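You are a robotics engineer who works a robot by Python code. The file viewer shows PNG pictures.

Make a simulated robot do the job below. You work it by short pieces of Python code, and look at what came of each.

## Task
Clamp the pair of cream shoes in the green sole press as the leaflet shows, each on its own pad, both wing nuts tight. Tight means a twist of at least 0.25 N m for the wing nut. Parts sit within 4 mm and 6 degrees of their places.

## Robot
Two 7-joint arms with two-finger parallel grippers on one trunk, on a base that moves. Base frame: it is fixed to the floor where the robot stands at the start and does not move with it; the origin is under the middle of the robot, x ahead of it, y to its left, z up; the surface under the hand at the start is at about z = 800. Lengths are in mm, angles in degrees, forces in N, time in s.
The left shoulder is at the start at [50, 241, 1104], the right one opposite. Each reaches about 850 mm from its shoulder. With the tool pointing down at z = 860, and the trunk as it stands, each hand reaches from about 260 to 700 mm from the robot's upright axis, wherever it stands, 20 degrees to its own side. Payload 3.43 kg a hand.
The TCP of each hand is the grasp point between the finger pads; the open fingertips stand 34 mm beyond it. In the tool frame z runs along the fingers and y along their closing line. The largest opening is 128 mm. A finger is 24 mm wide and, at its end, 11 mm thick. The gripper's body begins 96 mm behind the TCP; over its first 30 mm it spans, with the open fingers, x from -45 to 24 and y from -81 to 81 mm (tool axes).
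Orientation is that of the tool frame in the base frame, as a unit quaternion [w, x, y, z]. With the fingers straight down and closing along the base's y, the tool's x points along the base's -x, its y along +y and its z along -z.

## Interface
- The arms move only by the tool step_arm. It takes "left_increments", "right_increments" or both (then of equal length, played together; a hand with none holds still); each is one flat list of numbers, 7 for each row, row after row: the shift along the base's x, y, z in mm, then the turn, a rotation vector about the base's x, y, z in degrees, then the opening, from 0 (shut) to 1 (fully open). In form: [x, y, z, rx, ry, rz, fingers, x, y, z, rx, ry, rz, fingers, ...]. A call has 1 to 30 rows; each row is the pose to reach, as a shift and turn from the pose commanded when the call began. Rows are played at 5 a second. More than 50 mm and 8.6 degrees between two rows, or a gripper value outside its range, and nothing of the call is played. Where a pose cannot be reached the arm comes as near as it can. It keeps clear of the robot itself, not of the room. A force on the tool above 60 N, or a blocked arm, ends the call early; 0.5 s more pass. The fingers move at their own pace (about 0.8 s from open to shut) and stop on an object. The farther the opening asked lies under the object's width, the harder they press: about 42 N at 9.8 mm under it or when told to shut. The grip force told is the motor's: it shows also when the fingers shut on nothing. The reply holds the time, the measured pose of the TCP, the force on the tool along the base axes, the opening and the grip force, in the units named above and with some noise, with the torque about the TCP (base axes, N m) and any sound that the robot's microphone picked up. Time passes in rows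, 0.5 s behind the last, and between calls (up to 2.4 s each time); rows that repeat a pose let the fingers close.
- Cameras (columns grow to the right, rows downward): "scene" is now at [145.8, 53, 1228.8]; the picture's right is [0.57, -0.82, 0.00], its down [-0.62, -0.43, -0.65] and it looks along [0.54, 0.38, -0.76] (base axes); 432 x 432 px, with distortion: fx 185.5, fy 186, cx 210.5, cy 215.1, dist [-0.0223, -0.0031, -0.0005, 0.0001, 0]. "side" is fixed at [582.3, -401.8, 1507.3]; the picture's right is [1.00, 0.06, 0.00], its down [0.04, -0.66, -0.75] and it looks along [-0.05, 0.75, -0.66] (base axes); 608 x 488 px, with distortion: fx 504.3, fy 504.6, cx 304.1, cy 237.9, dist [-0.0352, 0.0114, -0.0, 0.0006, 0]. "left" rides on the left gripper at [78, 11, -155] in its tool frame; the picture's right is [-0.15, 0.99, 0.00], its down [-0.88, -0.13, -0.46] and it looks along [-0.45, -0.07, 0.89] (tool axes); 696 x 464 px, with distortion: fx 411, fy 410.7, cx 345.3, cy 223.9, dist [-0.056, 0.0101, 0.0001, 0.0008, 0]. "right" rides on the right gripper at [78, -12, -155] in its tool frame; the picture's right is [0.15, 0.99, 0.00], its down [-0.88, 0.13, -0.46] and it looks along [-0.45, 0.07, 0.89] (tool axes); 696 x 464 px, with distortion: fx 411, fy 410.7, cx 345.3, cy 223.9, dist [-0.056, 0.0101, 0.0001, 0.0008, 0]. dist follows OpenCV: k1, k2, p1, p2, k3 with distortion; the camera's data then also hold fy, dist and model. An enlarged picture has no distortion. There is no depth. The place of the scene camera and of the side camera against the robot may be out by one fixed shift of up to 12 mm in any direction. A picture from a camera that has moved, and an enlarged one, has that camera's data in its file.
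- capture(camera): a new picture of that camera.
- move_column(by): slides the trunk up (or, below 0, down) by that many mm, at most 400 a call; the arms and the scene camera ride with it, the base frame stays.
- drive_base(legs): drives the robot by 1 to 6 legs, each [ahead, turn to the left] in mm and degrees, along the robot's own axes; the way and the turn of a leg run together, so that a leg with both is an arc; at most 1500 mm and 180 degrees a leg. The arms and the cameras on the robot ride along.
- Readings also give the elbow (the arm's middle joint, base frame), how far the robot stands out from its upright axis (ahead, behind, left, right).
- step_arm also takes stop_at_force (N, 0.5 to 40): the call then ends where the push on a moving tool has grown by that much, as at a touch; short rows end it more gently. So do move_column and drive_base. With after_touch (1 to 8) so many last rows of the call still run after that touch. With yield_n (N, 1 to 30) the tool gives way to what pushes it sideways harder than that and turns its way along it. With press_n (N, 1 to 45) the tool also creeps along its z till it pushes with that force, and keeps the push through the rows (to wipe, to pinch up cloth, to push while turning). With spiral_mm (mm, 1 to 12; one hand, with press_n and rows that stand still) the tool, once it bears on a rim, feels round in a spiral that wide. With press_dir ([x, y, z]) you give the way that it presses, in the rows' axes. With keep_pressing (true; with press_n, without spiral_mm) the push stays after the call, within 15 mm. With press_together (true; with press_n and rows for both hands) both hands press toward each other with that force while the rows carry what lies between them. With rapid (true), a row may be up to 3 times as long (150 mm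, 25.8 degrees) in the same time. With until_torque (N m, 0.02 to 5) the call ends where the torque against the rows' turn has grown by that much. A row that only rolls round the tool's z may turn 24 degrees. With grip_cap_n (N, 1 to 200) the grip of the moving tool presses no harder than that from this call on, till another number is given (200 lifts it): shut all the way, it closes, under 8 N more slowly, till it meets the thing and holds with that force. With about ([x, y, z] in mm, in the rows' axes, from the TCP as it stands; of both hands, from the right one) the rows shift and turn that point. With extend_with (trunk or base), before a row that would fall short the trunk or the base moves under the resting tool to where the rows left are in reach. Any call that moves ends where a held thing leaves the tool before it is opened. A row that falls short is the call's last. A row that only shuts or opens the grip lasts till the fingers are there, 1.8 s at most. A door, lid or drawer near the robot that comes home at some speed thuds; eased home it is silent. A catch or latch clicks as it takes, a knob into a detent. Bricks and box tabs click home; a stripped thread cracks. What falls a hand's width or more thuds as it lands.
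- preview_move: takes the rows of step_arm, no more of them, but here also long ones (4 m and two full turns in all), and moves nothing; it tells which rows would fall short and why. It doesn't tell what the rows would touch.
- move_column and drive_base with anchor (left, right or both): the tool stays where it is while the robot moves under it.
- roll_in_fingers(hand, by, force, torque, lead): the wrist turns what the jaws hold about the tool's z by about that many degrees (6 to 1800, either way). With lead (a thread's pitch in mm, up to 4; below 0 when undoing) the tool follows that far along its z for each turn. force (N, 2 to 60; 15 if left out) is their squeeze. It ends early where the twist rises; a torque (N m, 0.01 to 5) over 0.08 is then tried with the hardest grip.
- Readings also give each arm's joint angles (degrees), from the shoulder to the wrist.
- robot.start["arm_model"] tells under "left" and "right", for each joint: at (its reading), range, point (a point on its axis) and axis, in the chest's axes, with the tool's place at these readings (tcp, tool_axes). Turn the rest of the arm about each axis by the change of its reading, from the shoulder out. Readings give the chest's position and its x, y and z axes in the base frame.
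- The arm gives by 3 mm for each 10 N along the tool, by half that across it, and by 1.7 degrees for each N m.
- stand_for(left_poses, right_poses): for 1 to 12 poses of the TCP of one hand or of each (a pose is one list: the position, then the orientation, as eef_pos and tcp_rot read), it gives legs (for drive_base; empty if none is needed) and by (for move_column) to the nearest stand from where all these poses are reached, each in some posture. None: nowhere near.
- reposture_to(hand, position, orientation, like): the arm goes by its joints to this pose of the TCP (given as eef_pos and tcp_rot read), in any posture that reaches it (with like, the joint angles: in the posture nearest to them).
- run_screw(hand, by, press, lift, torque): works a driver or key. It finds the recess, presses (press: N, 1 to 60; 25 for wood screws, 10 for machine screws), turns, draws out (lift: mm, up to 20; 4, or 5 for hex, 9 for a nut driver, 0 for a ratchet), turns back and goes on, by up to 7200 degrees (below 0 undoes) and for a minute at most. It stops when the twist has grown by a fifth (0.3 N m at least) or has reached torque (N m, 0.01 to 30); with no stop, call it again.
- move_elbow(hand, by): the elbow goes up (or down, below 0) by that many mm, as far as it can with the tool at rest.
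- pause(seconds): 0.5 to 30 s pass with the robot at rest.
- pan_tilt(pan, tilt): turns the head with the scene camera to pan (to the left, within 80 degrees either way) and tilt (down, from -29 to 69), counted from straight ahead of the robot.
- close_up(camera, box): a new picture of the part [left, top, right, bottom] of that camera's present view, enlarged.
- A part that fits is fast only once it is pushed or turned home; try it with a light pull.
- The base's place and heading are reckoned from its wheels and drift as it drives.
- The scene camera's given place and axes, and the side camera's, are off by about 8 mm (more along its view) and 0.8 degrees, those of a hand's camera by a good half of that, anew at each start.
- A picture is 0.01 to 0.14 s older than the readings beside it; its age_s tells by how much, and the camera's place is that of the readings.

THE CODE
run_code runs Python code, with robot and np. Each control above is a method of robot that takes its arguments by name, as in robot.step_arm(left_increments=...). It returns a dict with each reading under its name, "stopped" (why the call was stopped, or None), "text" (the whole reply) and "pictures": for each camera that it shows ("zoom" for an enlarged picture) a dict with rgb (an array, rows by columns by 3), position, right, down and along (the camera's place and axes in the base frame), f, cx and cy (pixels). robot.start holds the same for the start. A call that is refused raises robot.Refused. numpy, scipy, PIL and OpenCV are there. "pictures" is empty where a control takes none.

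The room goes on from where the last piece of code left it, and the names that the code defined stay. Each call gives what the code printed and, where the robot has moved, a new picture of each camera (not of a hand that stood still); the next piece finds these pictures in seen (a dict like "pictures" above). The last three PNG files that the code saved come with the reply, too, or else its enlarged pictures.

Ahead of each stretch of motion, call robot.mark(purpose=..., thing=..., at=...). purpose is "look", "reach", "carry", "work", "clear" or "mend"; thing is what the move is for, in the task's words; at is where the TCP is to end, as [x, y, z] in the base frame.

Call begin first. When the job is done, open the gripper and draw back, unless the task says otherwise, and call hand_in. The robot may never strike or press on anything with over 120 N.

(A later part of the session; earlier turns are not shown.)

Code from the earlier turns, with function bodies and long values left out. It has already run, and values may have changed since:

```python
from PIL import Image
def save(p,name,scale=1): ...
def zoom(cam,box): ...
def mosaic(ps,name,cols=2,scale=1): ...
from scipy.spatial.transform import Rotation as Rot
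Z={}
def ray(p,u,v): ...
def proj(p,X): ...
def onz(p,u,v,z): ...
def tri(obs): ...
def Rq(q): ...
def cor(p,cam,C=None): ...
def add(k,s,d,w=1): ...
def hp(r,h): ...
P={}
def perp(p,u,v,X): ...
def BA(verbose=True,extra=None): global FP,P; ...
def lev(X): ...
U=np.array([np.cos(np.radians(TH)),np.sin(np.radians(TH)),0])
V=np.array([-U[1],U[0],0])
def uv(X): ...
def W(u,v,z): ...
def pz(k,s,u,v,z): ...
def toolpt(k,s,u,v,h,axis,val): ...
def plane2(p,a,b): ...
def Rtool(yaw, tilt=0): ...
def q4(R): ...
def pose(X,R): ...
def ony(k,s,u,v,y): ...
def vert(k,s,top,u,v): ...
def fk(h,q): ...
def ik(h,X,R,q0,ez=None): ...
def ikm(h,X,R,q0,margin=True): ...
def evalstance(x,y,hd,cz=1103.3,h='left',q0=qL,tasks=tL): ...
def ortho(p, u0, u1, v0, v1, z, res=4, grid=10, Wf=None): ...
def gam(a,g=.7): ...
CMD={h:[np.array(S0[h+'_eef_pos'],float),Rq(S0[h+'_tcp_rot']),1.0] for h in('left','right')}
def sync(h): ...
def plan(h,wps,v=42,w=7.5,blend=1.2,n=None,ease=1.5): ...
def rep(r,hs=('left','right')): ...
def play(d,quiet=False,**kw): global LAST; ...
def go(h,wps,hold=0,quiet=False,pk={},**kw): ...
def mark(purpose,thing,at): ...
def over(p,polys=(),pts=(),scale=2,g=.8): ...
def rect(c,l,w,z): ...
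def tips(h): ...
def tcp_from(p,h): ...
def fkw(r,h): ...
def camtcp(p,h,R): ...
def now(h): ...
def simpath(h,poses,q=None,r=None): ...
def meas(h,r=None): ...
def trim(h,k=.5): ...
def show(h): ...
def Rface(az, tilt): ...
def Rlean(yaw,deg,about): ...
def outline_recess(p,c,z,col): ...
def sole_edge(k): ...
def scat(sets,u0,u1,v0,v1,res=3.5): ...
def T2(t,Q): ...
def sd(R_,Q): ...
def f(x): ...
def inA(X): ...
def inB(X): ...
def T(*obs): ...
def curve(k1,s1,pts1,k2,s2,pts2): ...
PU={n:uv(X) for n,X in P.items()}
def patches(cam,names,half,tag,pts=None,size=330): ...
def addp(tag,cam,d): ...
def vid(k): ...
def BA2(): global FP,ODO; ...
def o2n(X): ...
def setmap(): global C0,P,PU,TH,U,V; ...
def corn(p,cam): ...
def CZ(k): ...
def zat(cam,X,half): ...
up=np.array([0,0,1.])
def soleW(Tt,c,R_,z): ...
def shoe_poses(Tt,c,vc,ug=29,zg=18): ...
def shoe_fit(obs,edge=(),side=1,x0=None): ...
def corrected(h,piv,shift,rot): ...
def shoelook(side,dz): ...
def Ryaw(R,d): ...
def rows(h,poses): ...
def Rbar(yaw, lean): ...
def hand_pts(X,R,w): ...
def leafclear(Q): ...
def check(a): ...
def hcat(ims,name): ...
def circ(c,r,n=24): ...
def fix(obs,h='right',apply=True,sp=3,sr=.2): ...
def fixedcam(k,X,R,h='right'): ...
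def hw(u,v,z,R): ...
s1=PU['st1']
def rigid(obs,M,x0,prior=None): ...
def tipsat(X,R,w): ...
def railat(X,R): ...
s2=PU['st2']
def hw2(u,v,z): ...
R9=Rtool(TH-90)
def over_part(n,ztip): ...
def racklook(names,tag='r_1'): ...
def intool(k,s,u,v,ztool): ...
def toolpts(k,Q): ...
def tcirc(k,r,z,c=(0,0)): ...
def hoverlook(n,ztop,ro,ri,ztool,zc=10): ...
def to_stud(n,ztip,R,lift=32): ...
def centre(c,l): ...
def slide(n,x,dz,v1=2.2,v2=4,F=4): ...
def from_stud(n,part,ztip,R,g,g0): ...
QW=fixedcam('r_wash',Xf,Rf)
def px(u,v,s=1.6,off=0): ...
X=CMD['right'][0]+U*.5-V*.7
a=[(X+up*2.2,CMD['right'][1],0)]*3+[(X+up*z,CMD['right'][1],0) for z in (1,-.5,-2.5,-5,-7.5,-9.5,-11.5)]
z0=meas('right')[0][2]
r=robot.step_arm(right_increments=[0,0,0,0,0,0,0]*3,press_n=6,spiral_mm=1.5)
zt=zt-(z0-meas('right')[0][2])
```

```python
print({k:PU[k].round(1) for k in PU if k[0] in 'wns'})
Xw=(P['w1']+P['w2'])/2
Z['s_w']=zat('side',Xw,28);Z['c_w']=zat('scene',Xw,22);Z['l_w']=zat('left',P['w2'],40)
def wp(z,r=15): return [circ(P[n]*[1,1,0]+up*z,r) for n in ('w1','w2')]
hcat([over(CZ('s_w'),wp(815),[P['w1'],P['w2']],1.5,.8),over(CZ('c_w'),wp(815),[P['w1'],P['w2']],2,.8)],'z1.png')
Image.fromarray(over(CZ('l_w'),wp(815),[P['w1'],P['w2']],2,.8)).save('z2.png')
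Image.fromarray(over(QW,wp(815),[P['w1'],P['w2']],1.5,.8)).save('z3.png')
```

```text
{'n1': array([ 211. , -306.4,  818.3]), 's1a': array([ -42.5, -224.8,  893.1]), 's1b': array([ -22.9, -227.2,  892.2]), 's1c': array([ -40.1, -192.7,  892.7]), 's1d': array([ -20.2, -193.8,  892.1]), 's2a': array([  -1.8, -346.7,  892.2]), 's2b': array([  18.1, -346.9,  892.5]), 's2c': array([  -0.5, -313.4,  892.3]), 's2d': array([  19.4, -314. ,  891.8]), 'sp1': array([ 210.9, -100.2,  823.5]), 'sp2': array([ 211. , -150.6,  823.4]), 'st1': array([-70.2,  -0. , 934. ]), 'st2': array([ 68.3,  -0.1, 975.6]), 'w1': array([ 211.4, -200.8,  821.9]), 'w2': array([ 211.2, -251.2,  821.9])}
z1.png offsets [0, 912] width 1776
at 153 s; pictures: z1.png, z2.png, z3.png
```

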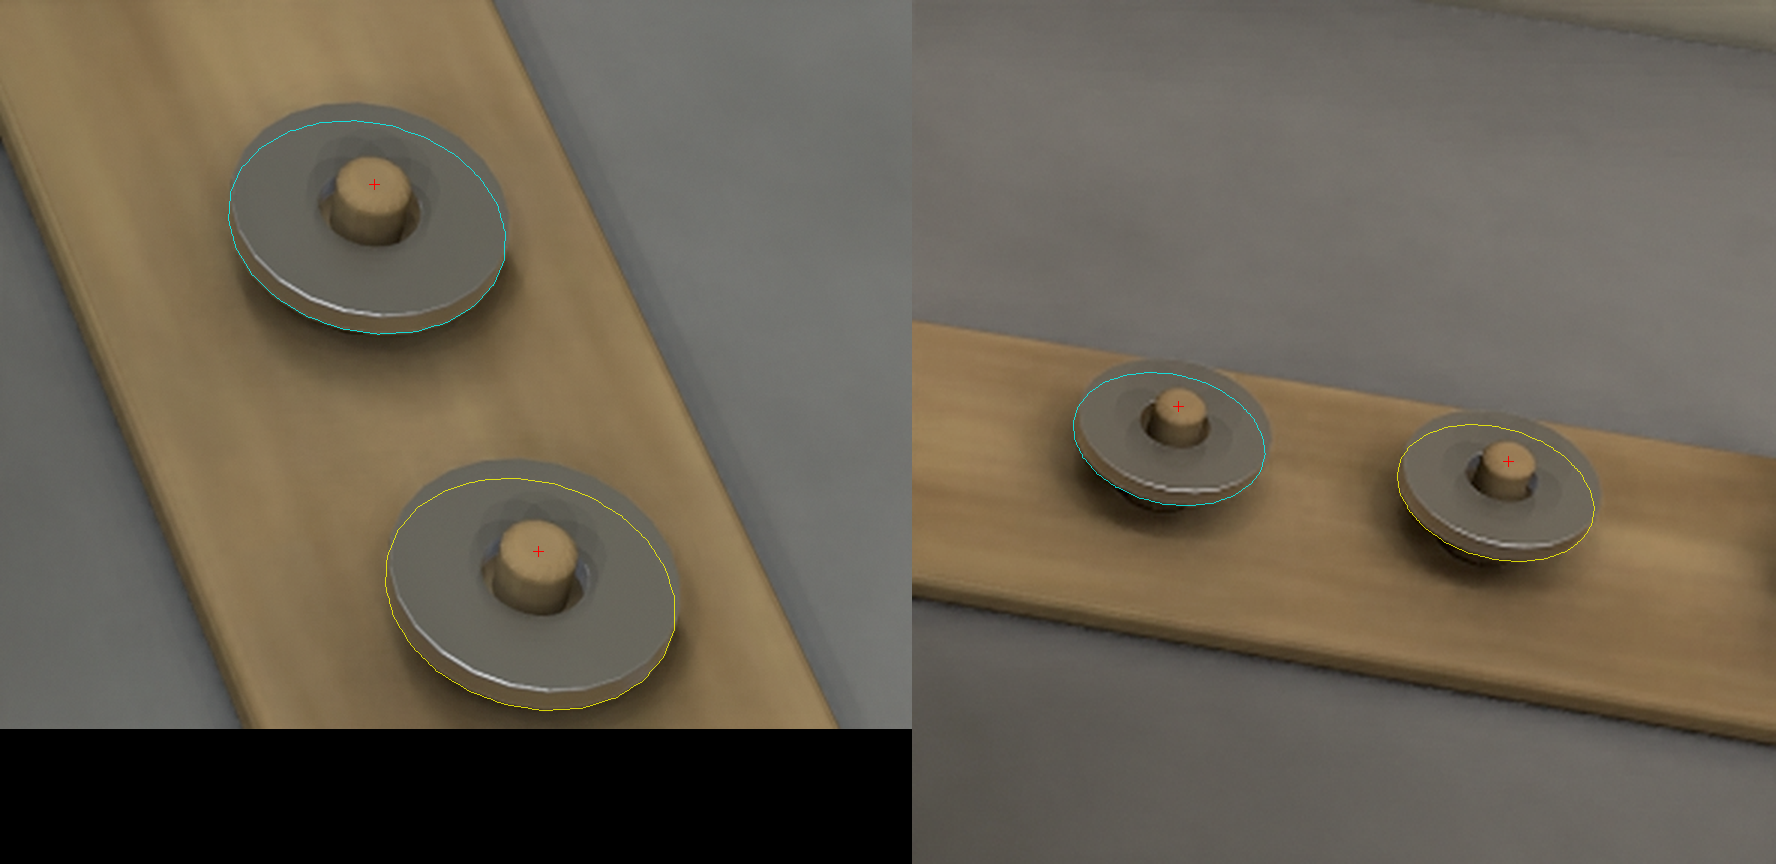

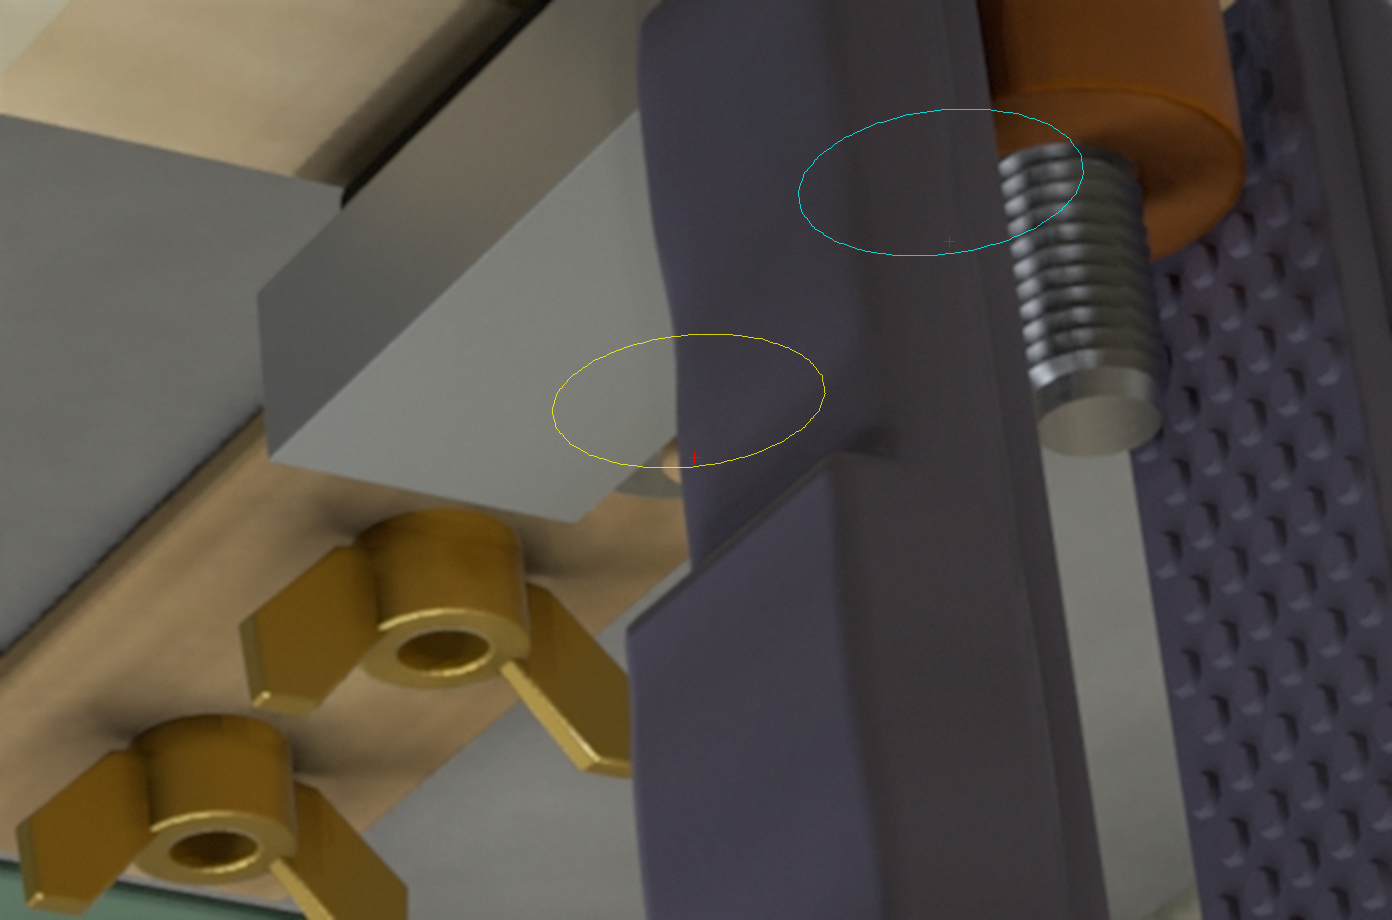

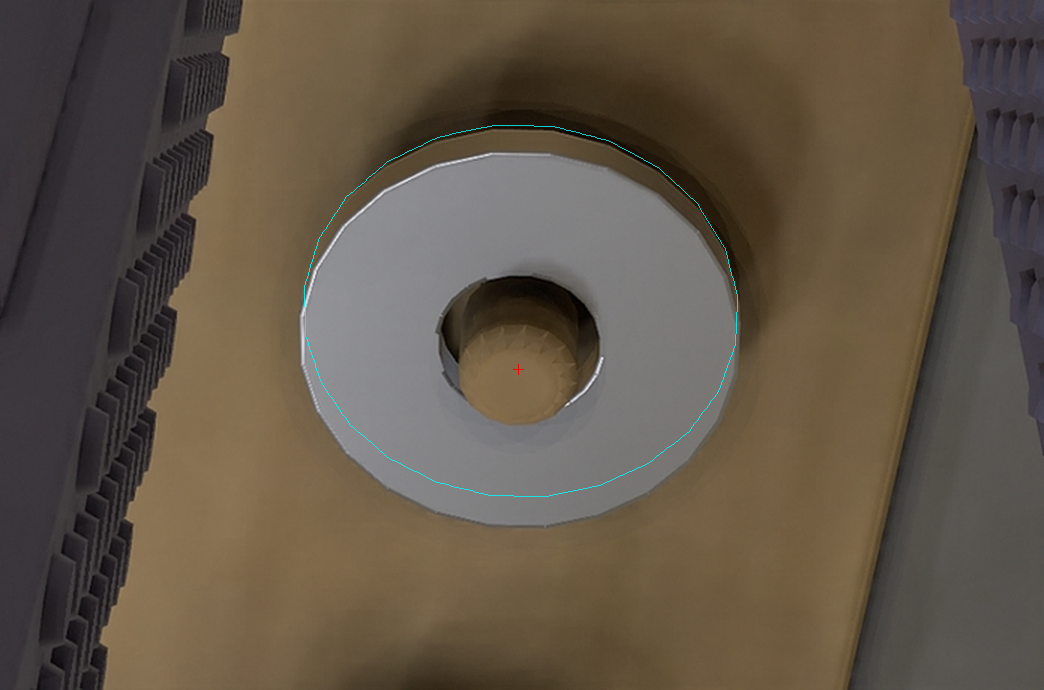

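```python
CMD['right'][0]=W(s2[0]-.3,s2[1]+.6,978.3);CMD['right'][1]=Rot.concatenate([CMD['right'][1],R9]).mean()
mark('clear','orange spacer',W(s2[0],s2[1],1022))
go('right',[(None,None,.3)],quiet=True,pk=dict(n=2))
mark('reach','washer',over_part('w1',836))
a=from_stud('st2','w1',836,R9,.35,.3)
if check(a): play({'right':a})
racklook(['w1','w2','sp2'])
```

```text
leaflet 77 wall 75.6 lowest 836.0
t 156.9 stopped: None
right uv [ 209.89 -202.25  870.  ] rot(u,v,z) [ -0.02  -0.13 -89.89] w 44.5 grip 0.0 F [-0.7, -0.6, 0.0] M [0.01, -0.04, 0.01] 
   q [104.9, 35.5, -113.1, 82.6, -76.0, 77.7, -26.6] elbow [  62. -456. 1165.] off [-1.03 -1.76  0.  ] [-0.07 -0.09  0.11]
["right joints allow a turn about the tool's z of: [210.0, -140.0]"]
at 157 s; pictures: scene, right, side, z1.png
```

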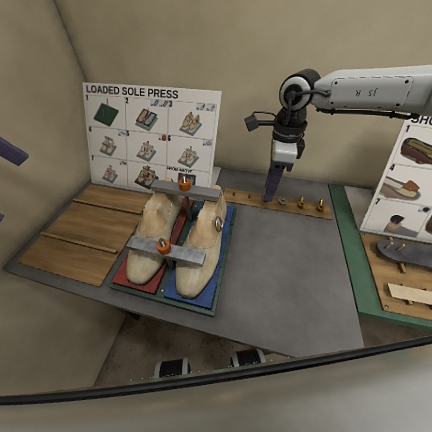

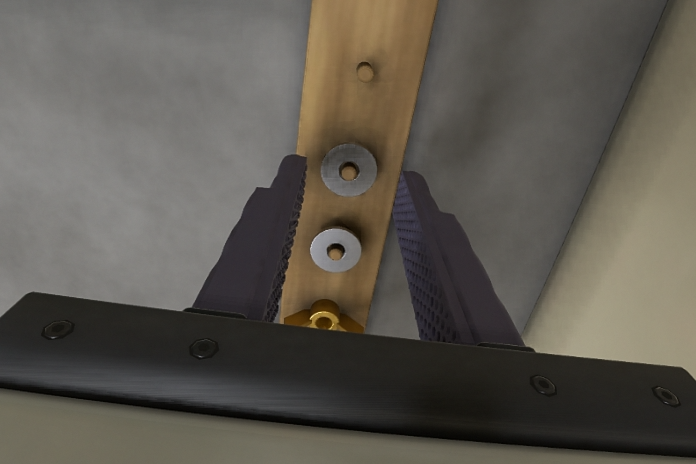

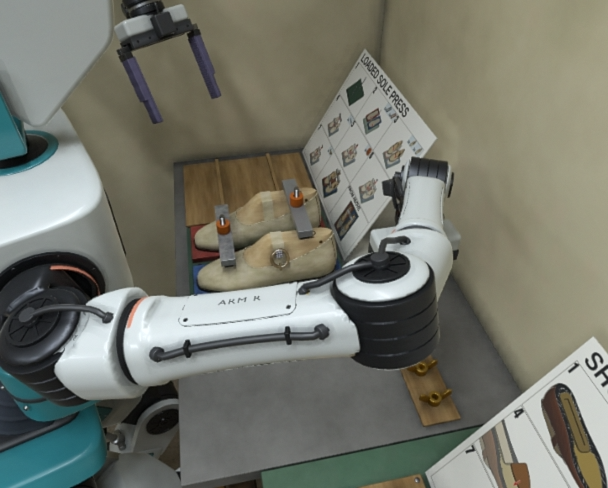

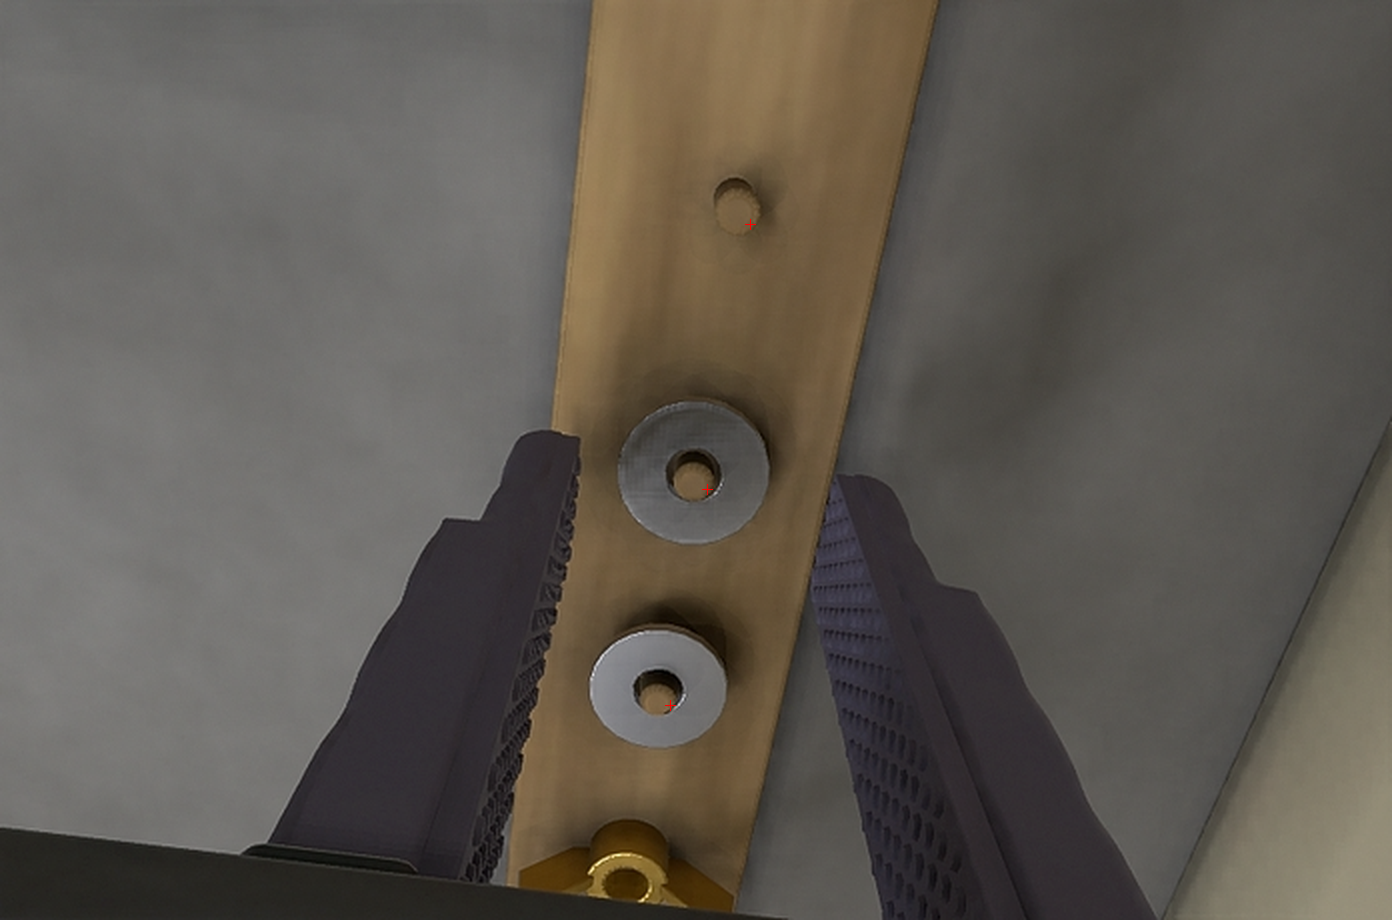

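```python
fix([('r_1',2,'w1',692.5,481),('r_1',2,'w2',657,698),('r_1',2,'sp2',738,212)])
mark('reach','washer',over_part('w1',810.5))
go('right',[(over_part('w1',822),R9,None,12),(over_part('w1',810.5),None,None,8)],quiet=True)
go('right',[(None,None,0)],pk=dict(n=1))
Z['r_1']=zoom('right',[292,150,408,240])
Image.fromarray(over(CZ('r_1'),[tcirc('r_1',15,26.5),tcirc('r_1',5.5,26.5)],[],1.6,.7)).save('z2.png')
```

```text
hand in map [ 212.72 -202.36  870.18] vs cmd [ 1.37 -1.54  0.18] [-0.01 -0.12  0.1 ] res [-0.2  0.1 -0.   0.   0.3 -0.1]
t 158.9 stopped: None
right uv [ 209.75 -199.72  843.6 ] rot(u,v,z) [  0.09  -0.27 -90.21] w 28.8 grip 41.9 F [0.1, -0.6, -0.2] M [0.05, -0.03, 0.01] 
   q [103.2, 34.9, -115.2, 82.7, -76.8, 74.3, -25.7] elbow [  65. -454. 1156.] off [-1.83  0.64 -0.9 ] [-0.05 -0.25 -0.21]
["right joints allow a turn about the tool's z of: [200.0, -140.0]"]
at 159 s; pictures: scene, right, side, z2.png
```

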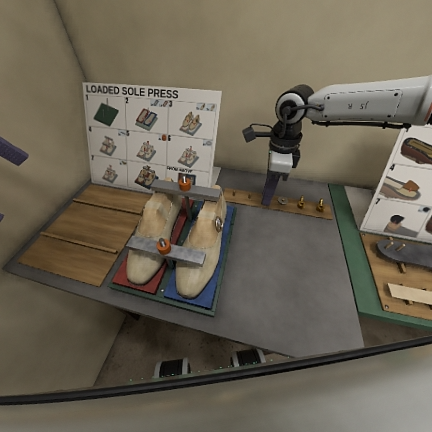

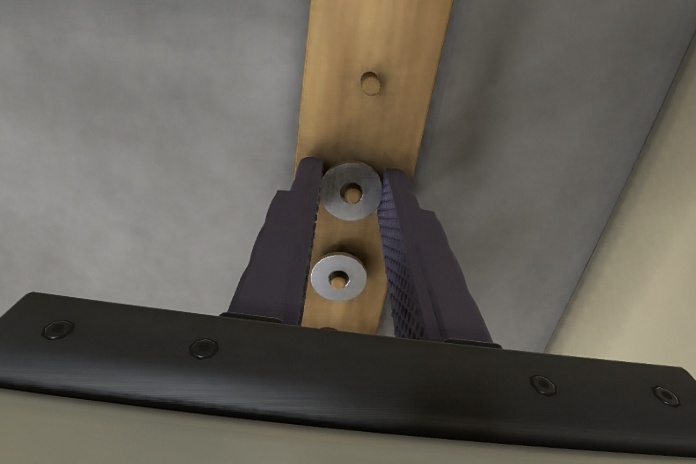

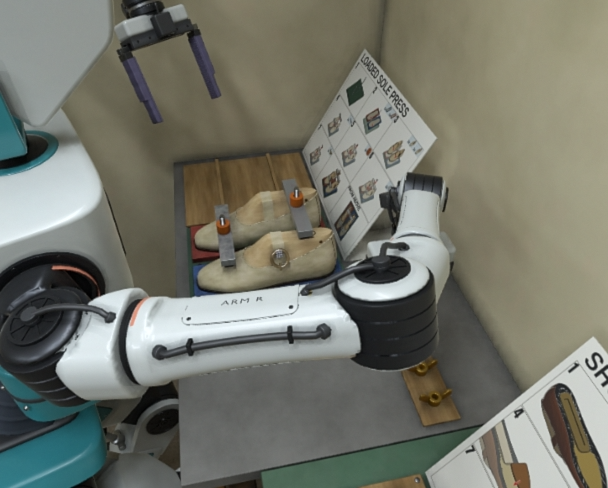

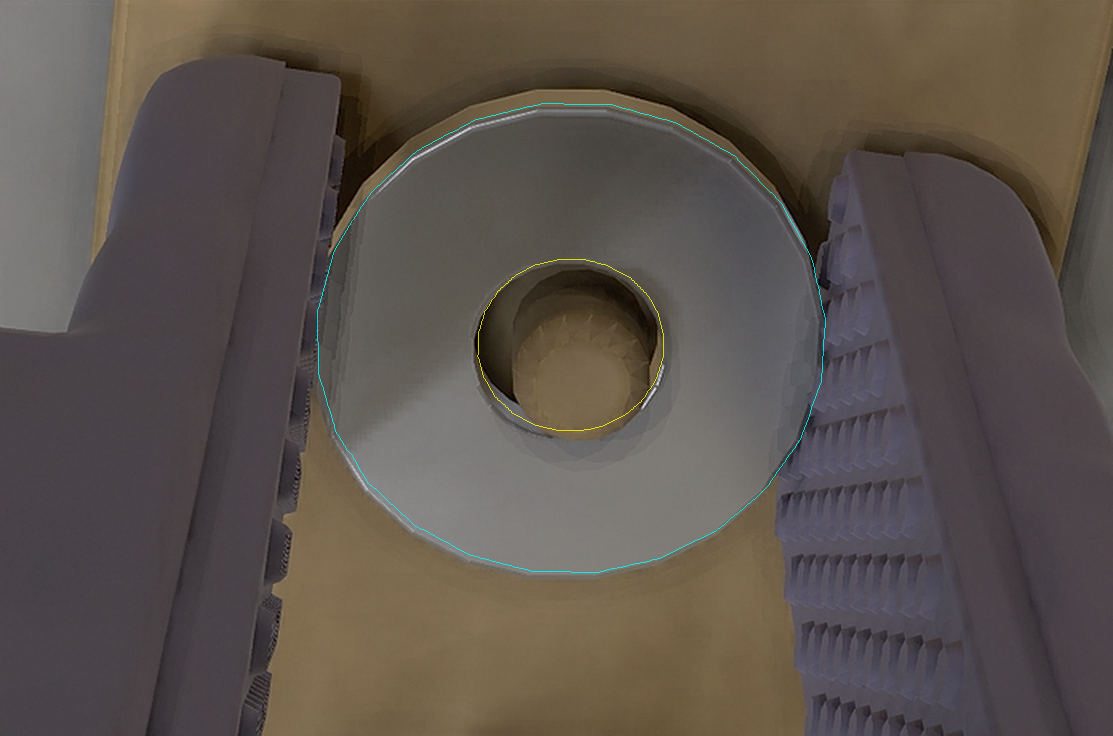

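```python
mark('carry','washer',W(s1[0],s1[1],947))
a=to_stud('st1',s1[2]+4,R9,lift=24)
if check(a): play({'right':a})
hoverlook('st1',s1[2]+4+7.5,15,5.6,26.5,zc=4)
```

```text
leaflet 71 wall 75.6 lowest 815.2
t 162.7 stopped: None
right uv [-71.31   0.57 970.1 ] rot(u,v,z) [ -0.24   0.16 -90.05] w 28.8 grip 42.2 F [0.3, 0.5, -0.1] M [0.02, 0.03, -0.01] 
   q [120.8, 1.0, -101.1, 96.2, -59.5, 77.8, 19.5] elbow [  11. -282. 1262.] off [-1.27  0.28 -1.9 ] [-0.11  0.23 -0.05]
["right joints allow a turn about the tool's z of: [180.0, -200.0]"]
z1.png offsets [0, 864] width 1977
at 163 s; pictures: scene, right, side, z1.png, z2.png
```

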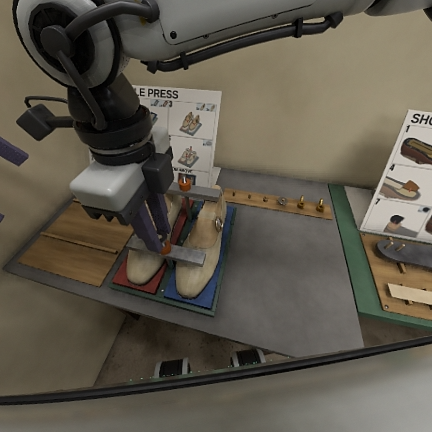

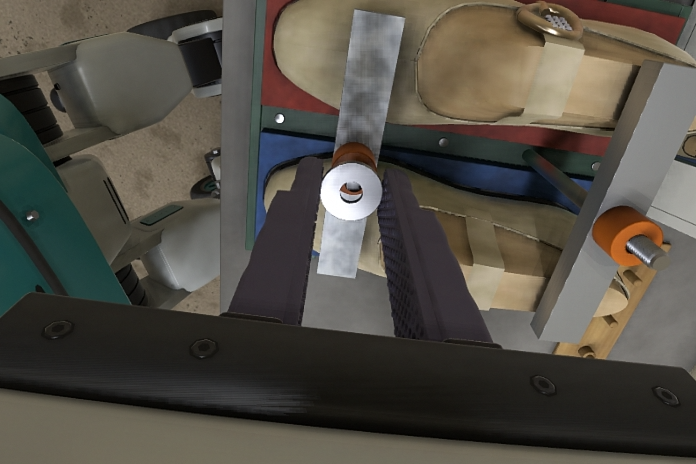

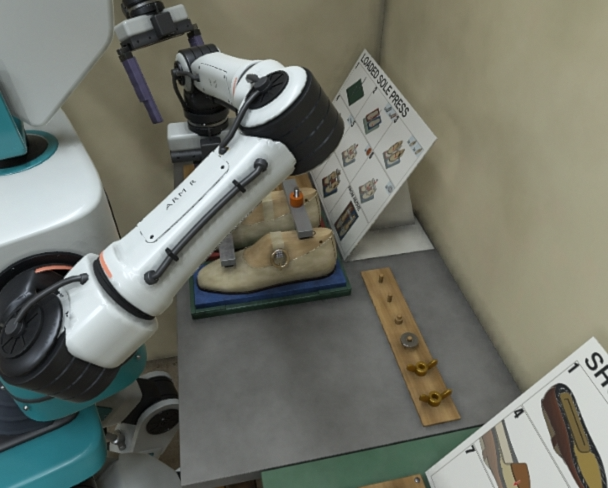

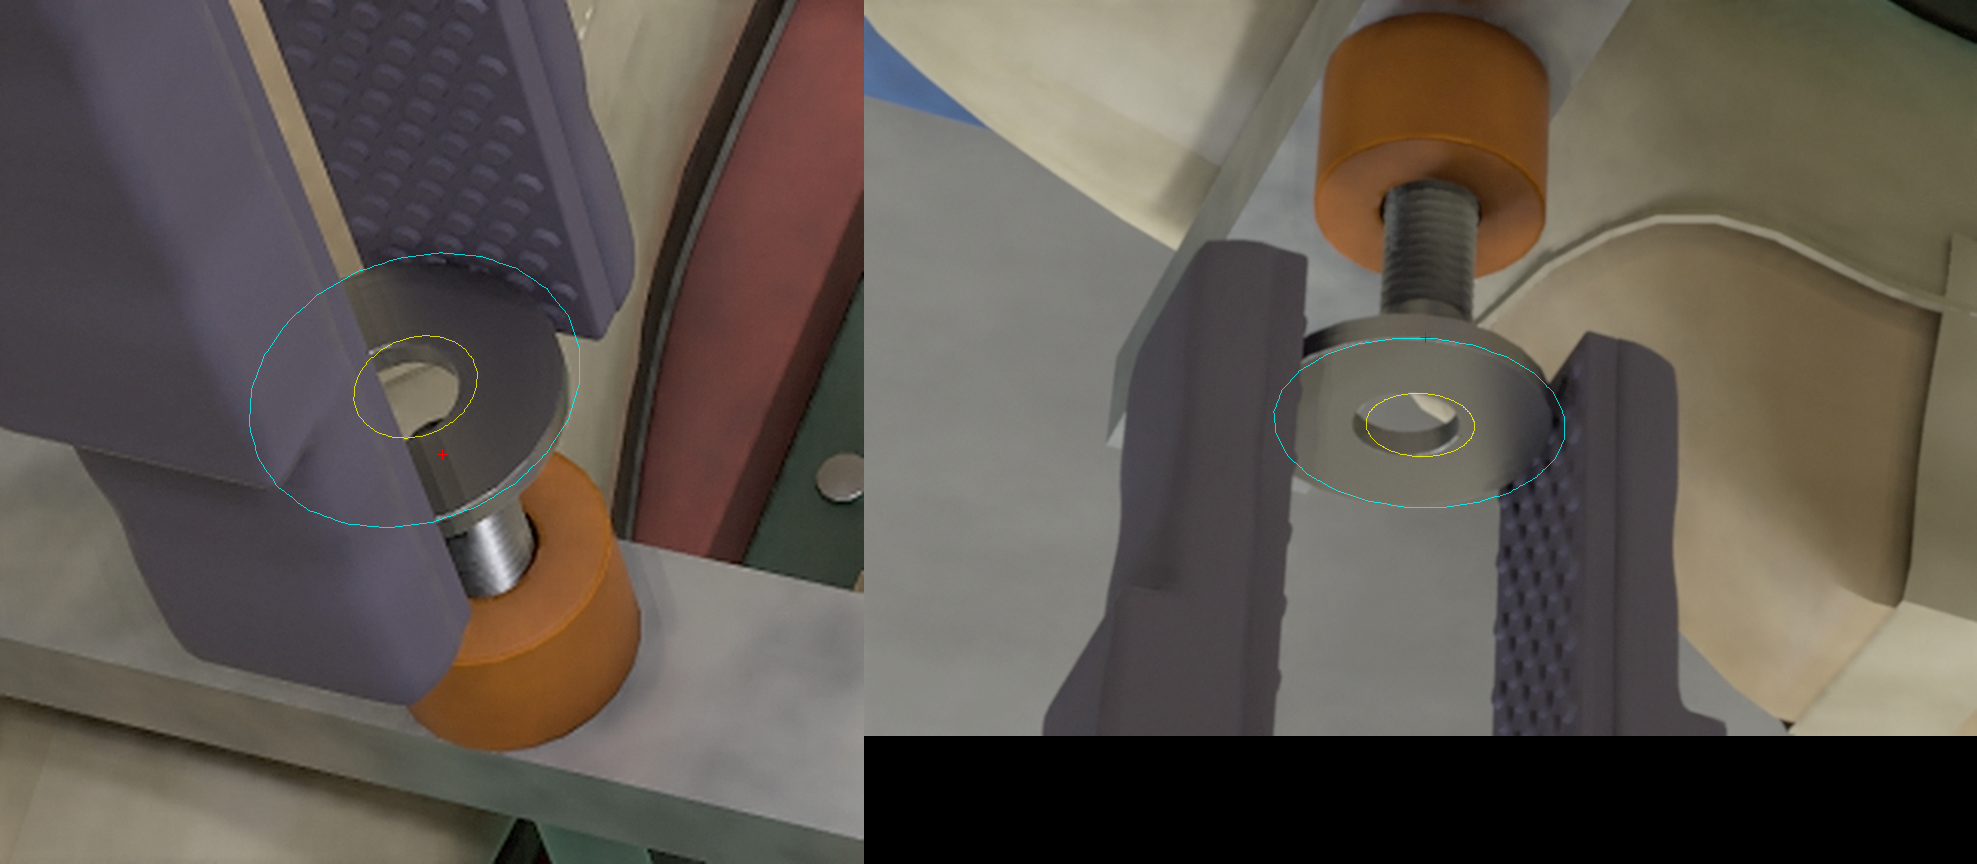

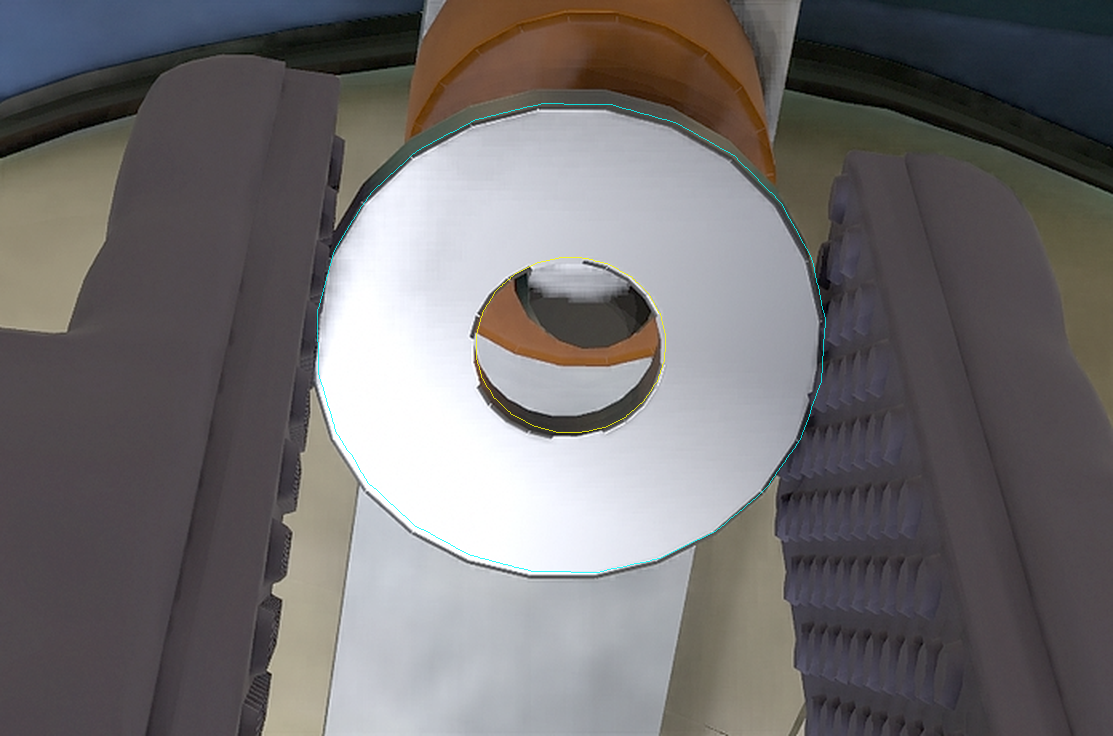

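```python
x=centre((405,392),(1406,424))
p=CZ('r_1');zw=onz(p,*px(568,348),tcp_from(Z['r_1'],'right')[0][2]-26.5);print(uv(zw))
st=onz(p,*px(589,287),zw[2]-(x[2]-s1[2]));print('stud - washer',uv(st)-uv(zw), 'by standing cams',s1-x)
```

```text
part at [-71.62   0.3  946.17] [0.3, 0.3]
[-72.72   0.72 944.87]
stud - washer [  1.53  -0.81 -12.17] by standing cams [  1.47  -0.33 -12.17]
at 163 s; pictures: none, as the robot has not moved
```

```python
x[1]=s1[1]+.5
def slide2(n,x,zend,F=5,v=2.6):
    s=PU[n];assert np.hypot(*(x[:2]-s[:2]))<3.5
    z0=meas('right')[0][2];X=CMD['right'][0]+U*(s[0]-x[0])+V*(s[1]-x[1])
    r=go('right',[(X-up*2,None,None,2.),(X-up*(x[2]-zend+3),None,None,v)],stop_at_force=F)
    zt=x[2]-(z0-meas('right')[0][2]);print('top now',zt);return zt
mark('carry','washer',W(s1[0],s1[1],947))
zt=slide2('st1',x,920.3)
hoverlook('st1',zt,15,5.6,26.5,zc=-8)
```

```text
t 166.1 stopped: stopped in row 13 (right hand): the force on the tool changed by as much as was asked; the commanded pose now lies on the row's line, as far along as the tool got
right uv [-71.29   0.26 944.2 ] rot(u,v,z) [ -0.24   0.16 -90.05] w 28.8 grip 42.3 F [0.3, -0.2, 0.9] M [-0.03, -0.04, 0.0] 
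   q [118.6, 0.6, -103.3, 97.7, -62.1, 75.0, 20.5] elbow [  15. -278. 1249.] off [-0.24 -0.15 -0.7 ] [-0.04  0.    0.12]
["right joints allow a turn about the tool's z of: [180.0, -200.0]", "stopped in row 13 (right hand): the force on the tool changed by as much as was asked; the commanded pose now lies on the row's line, as far along as the tool got"]
top now 920.3403245011592
z1.png offsets [0, 864] width 1977
at 166 s; pictures: scene, right, side, z1.png, z2.png
```

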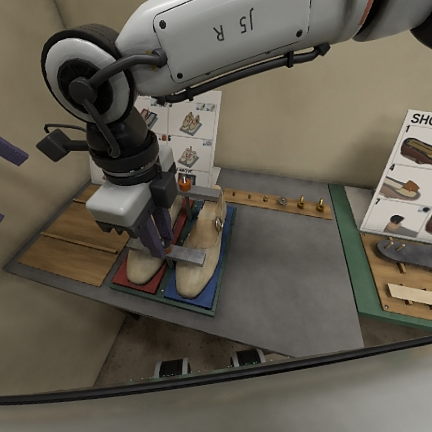

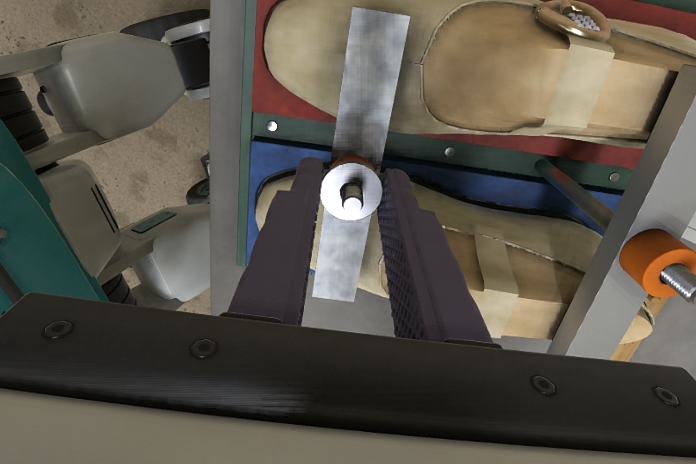

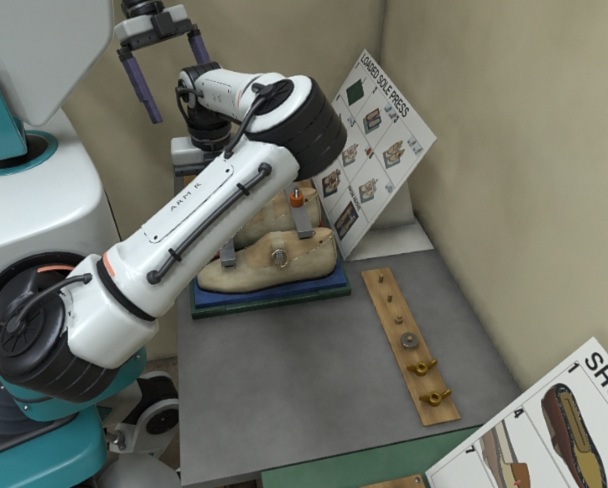

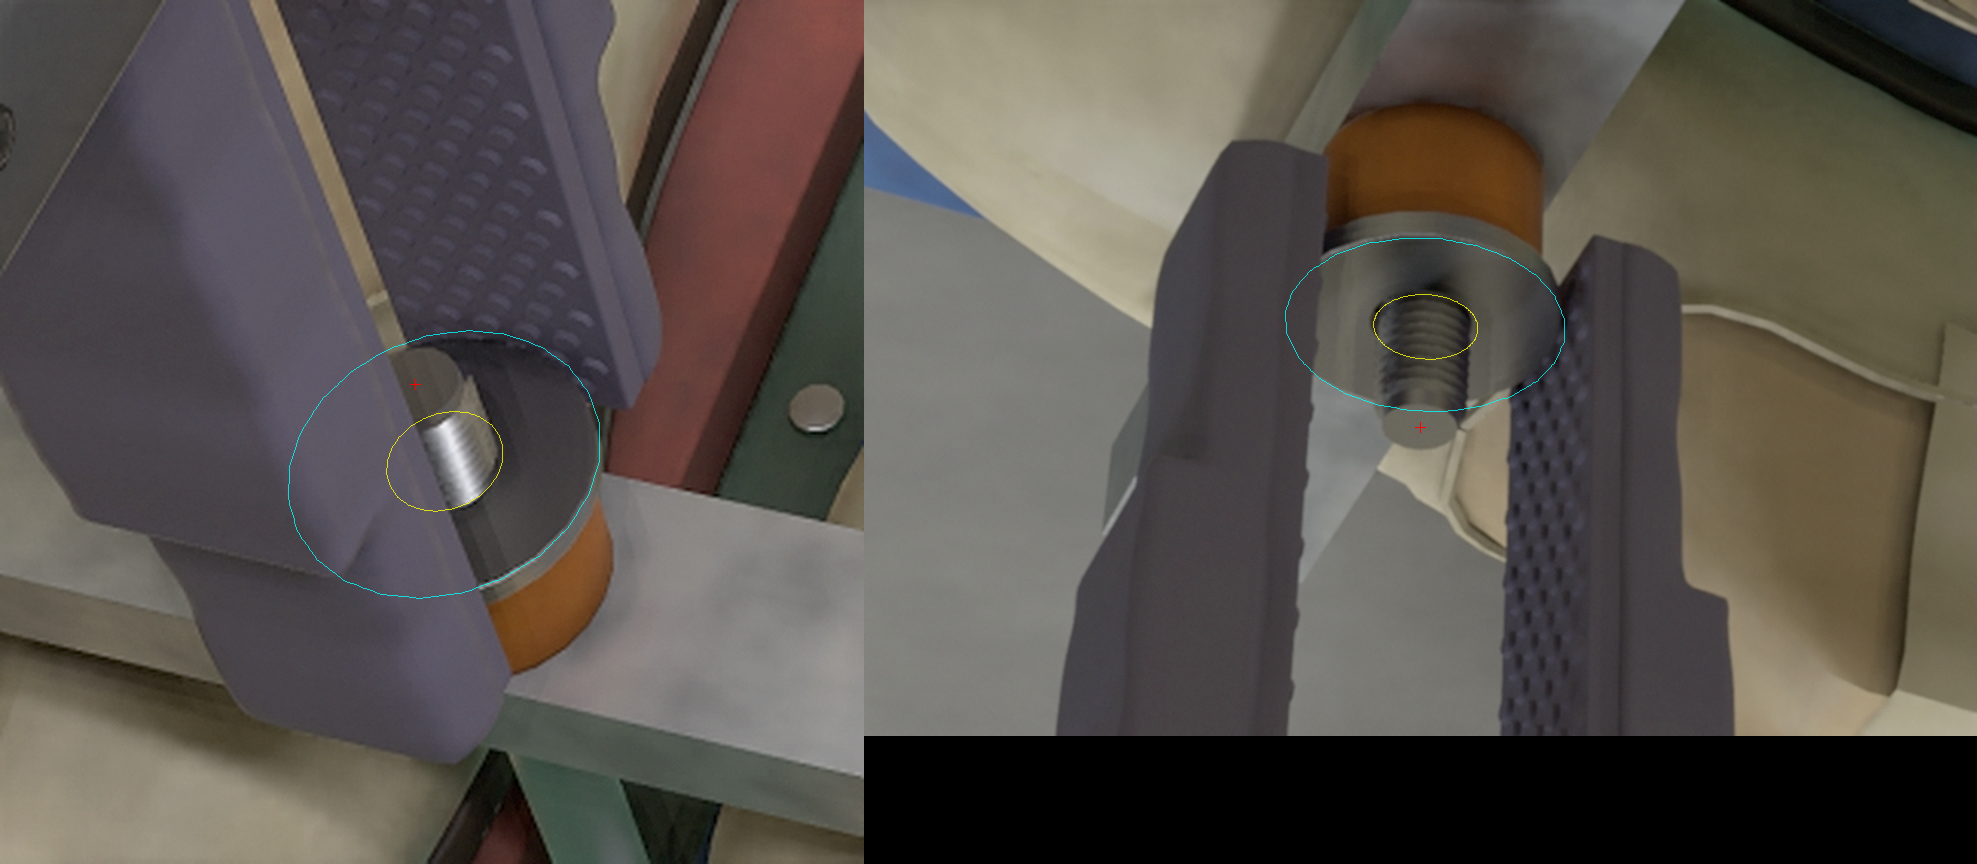

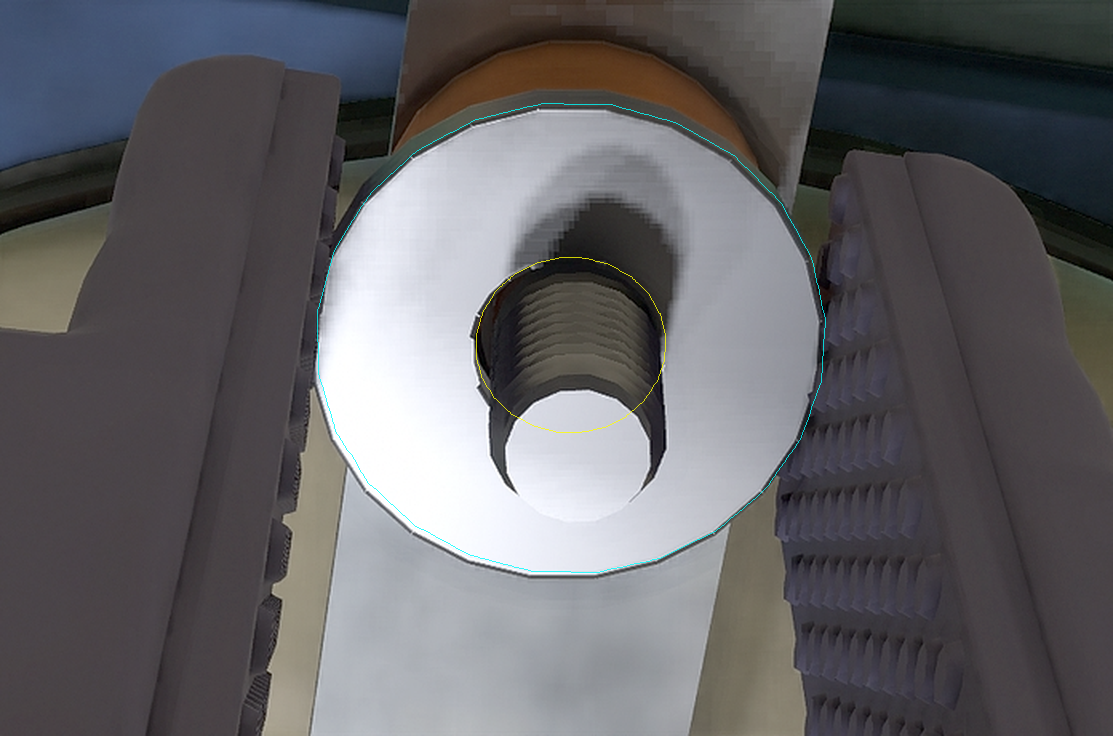

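```python
Xn=W(211,-331,815)
Z['s_n']=zat('side',Xn,36);Z['c_n']=zat('scene',Xn,24)
CMD['right'][0]=W(s1[0]-.35,s1[1]+.3,920.3+26.3);CMD['right'][1]=Rot.concatenate([CMD['right'][1],R9]).mean()
mark('clear','washer',W(s1[0],s1[1],985))
go('right',[(None,None,.33)],quiet=True,pk=dict(n=2))
mark('reach','washer',over_part('w2',836))
a=from_stud('st1','w2',836,R9,.35,.33)
if check(a): play({'right':a})
racklook(['w1','w2','n1'])
PU['n2']=np.array([211,-356.8,818.3]);P['n2']=W(*PU['n2'])
pl=[circ(P[n],10.5) for n in('n1','n2')]
hcat([over(CZ('s_n'),pl,[P['n1'],P['n2']],1.7,.8),over(CZ('c_n'),pl,[P['n1'],P['n2']],2,.8)],'z2.png')
```

```text
leaflet 122 wall 75.8 lowest 836.0
t 170.6 stopped: None
right uv [ 210.84 -250.62  867.4 ] rot(u,v,z) [ -0.14  -0.11 -89.96] w 45.0 grip 0.0 F [0.8, 0.3, -1.4] M [0.0, -0.02, 0.0] 
   q [105.5, 43.7, -113.6, 87.7, -78.2, 78.1, -29.1] elbow [  50. -499. 1162.] off [-0.48  0.43 -2.6 ] [-0.16 -0.02  0.04]
["right joints allow a turn about the tool's z of: [210.0, -140.0]"]
z2.png offsets [0, 1033] width 1897
at 171 s; pictures: scene, right, side, z1.png, z2.png
```

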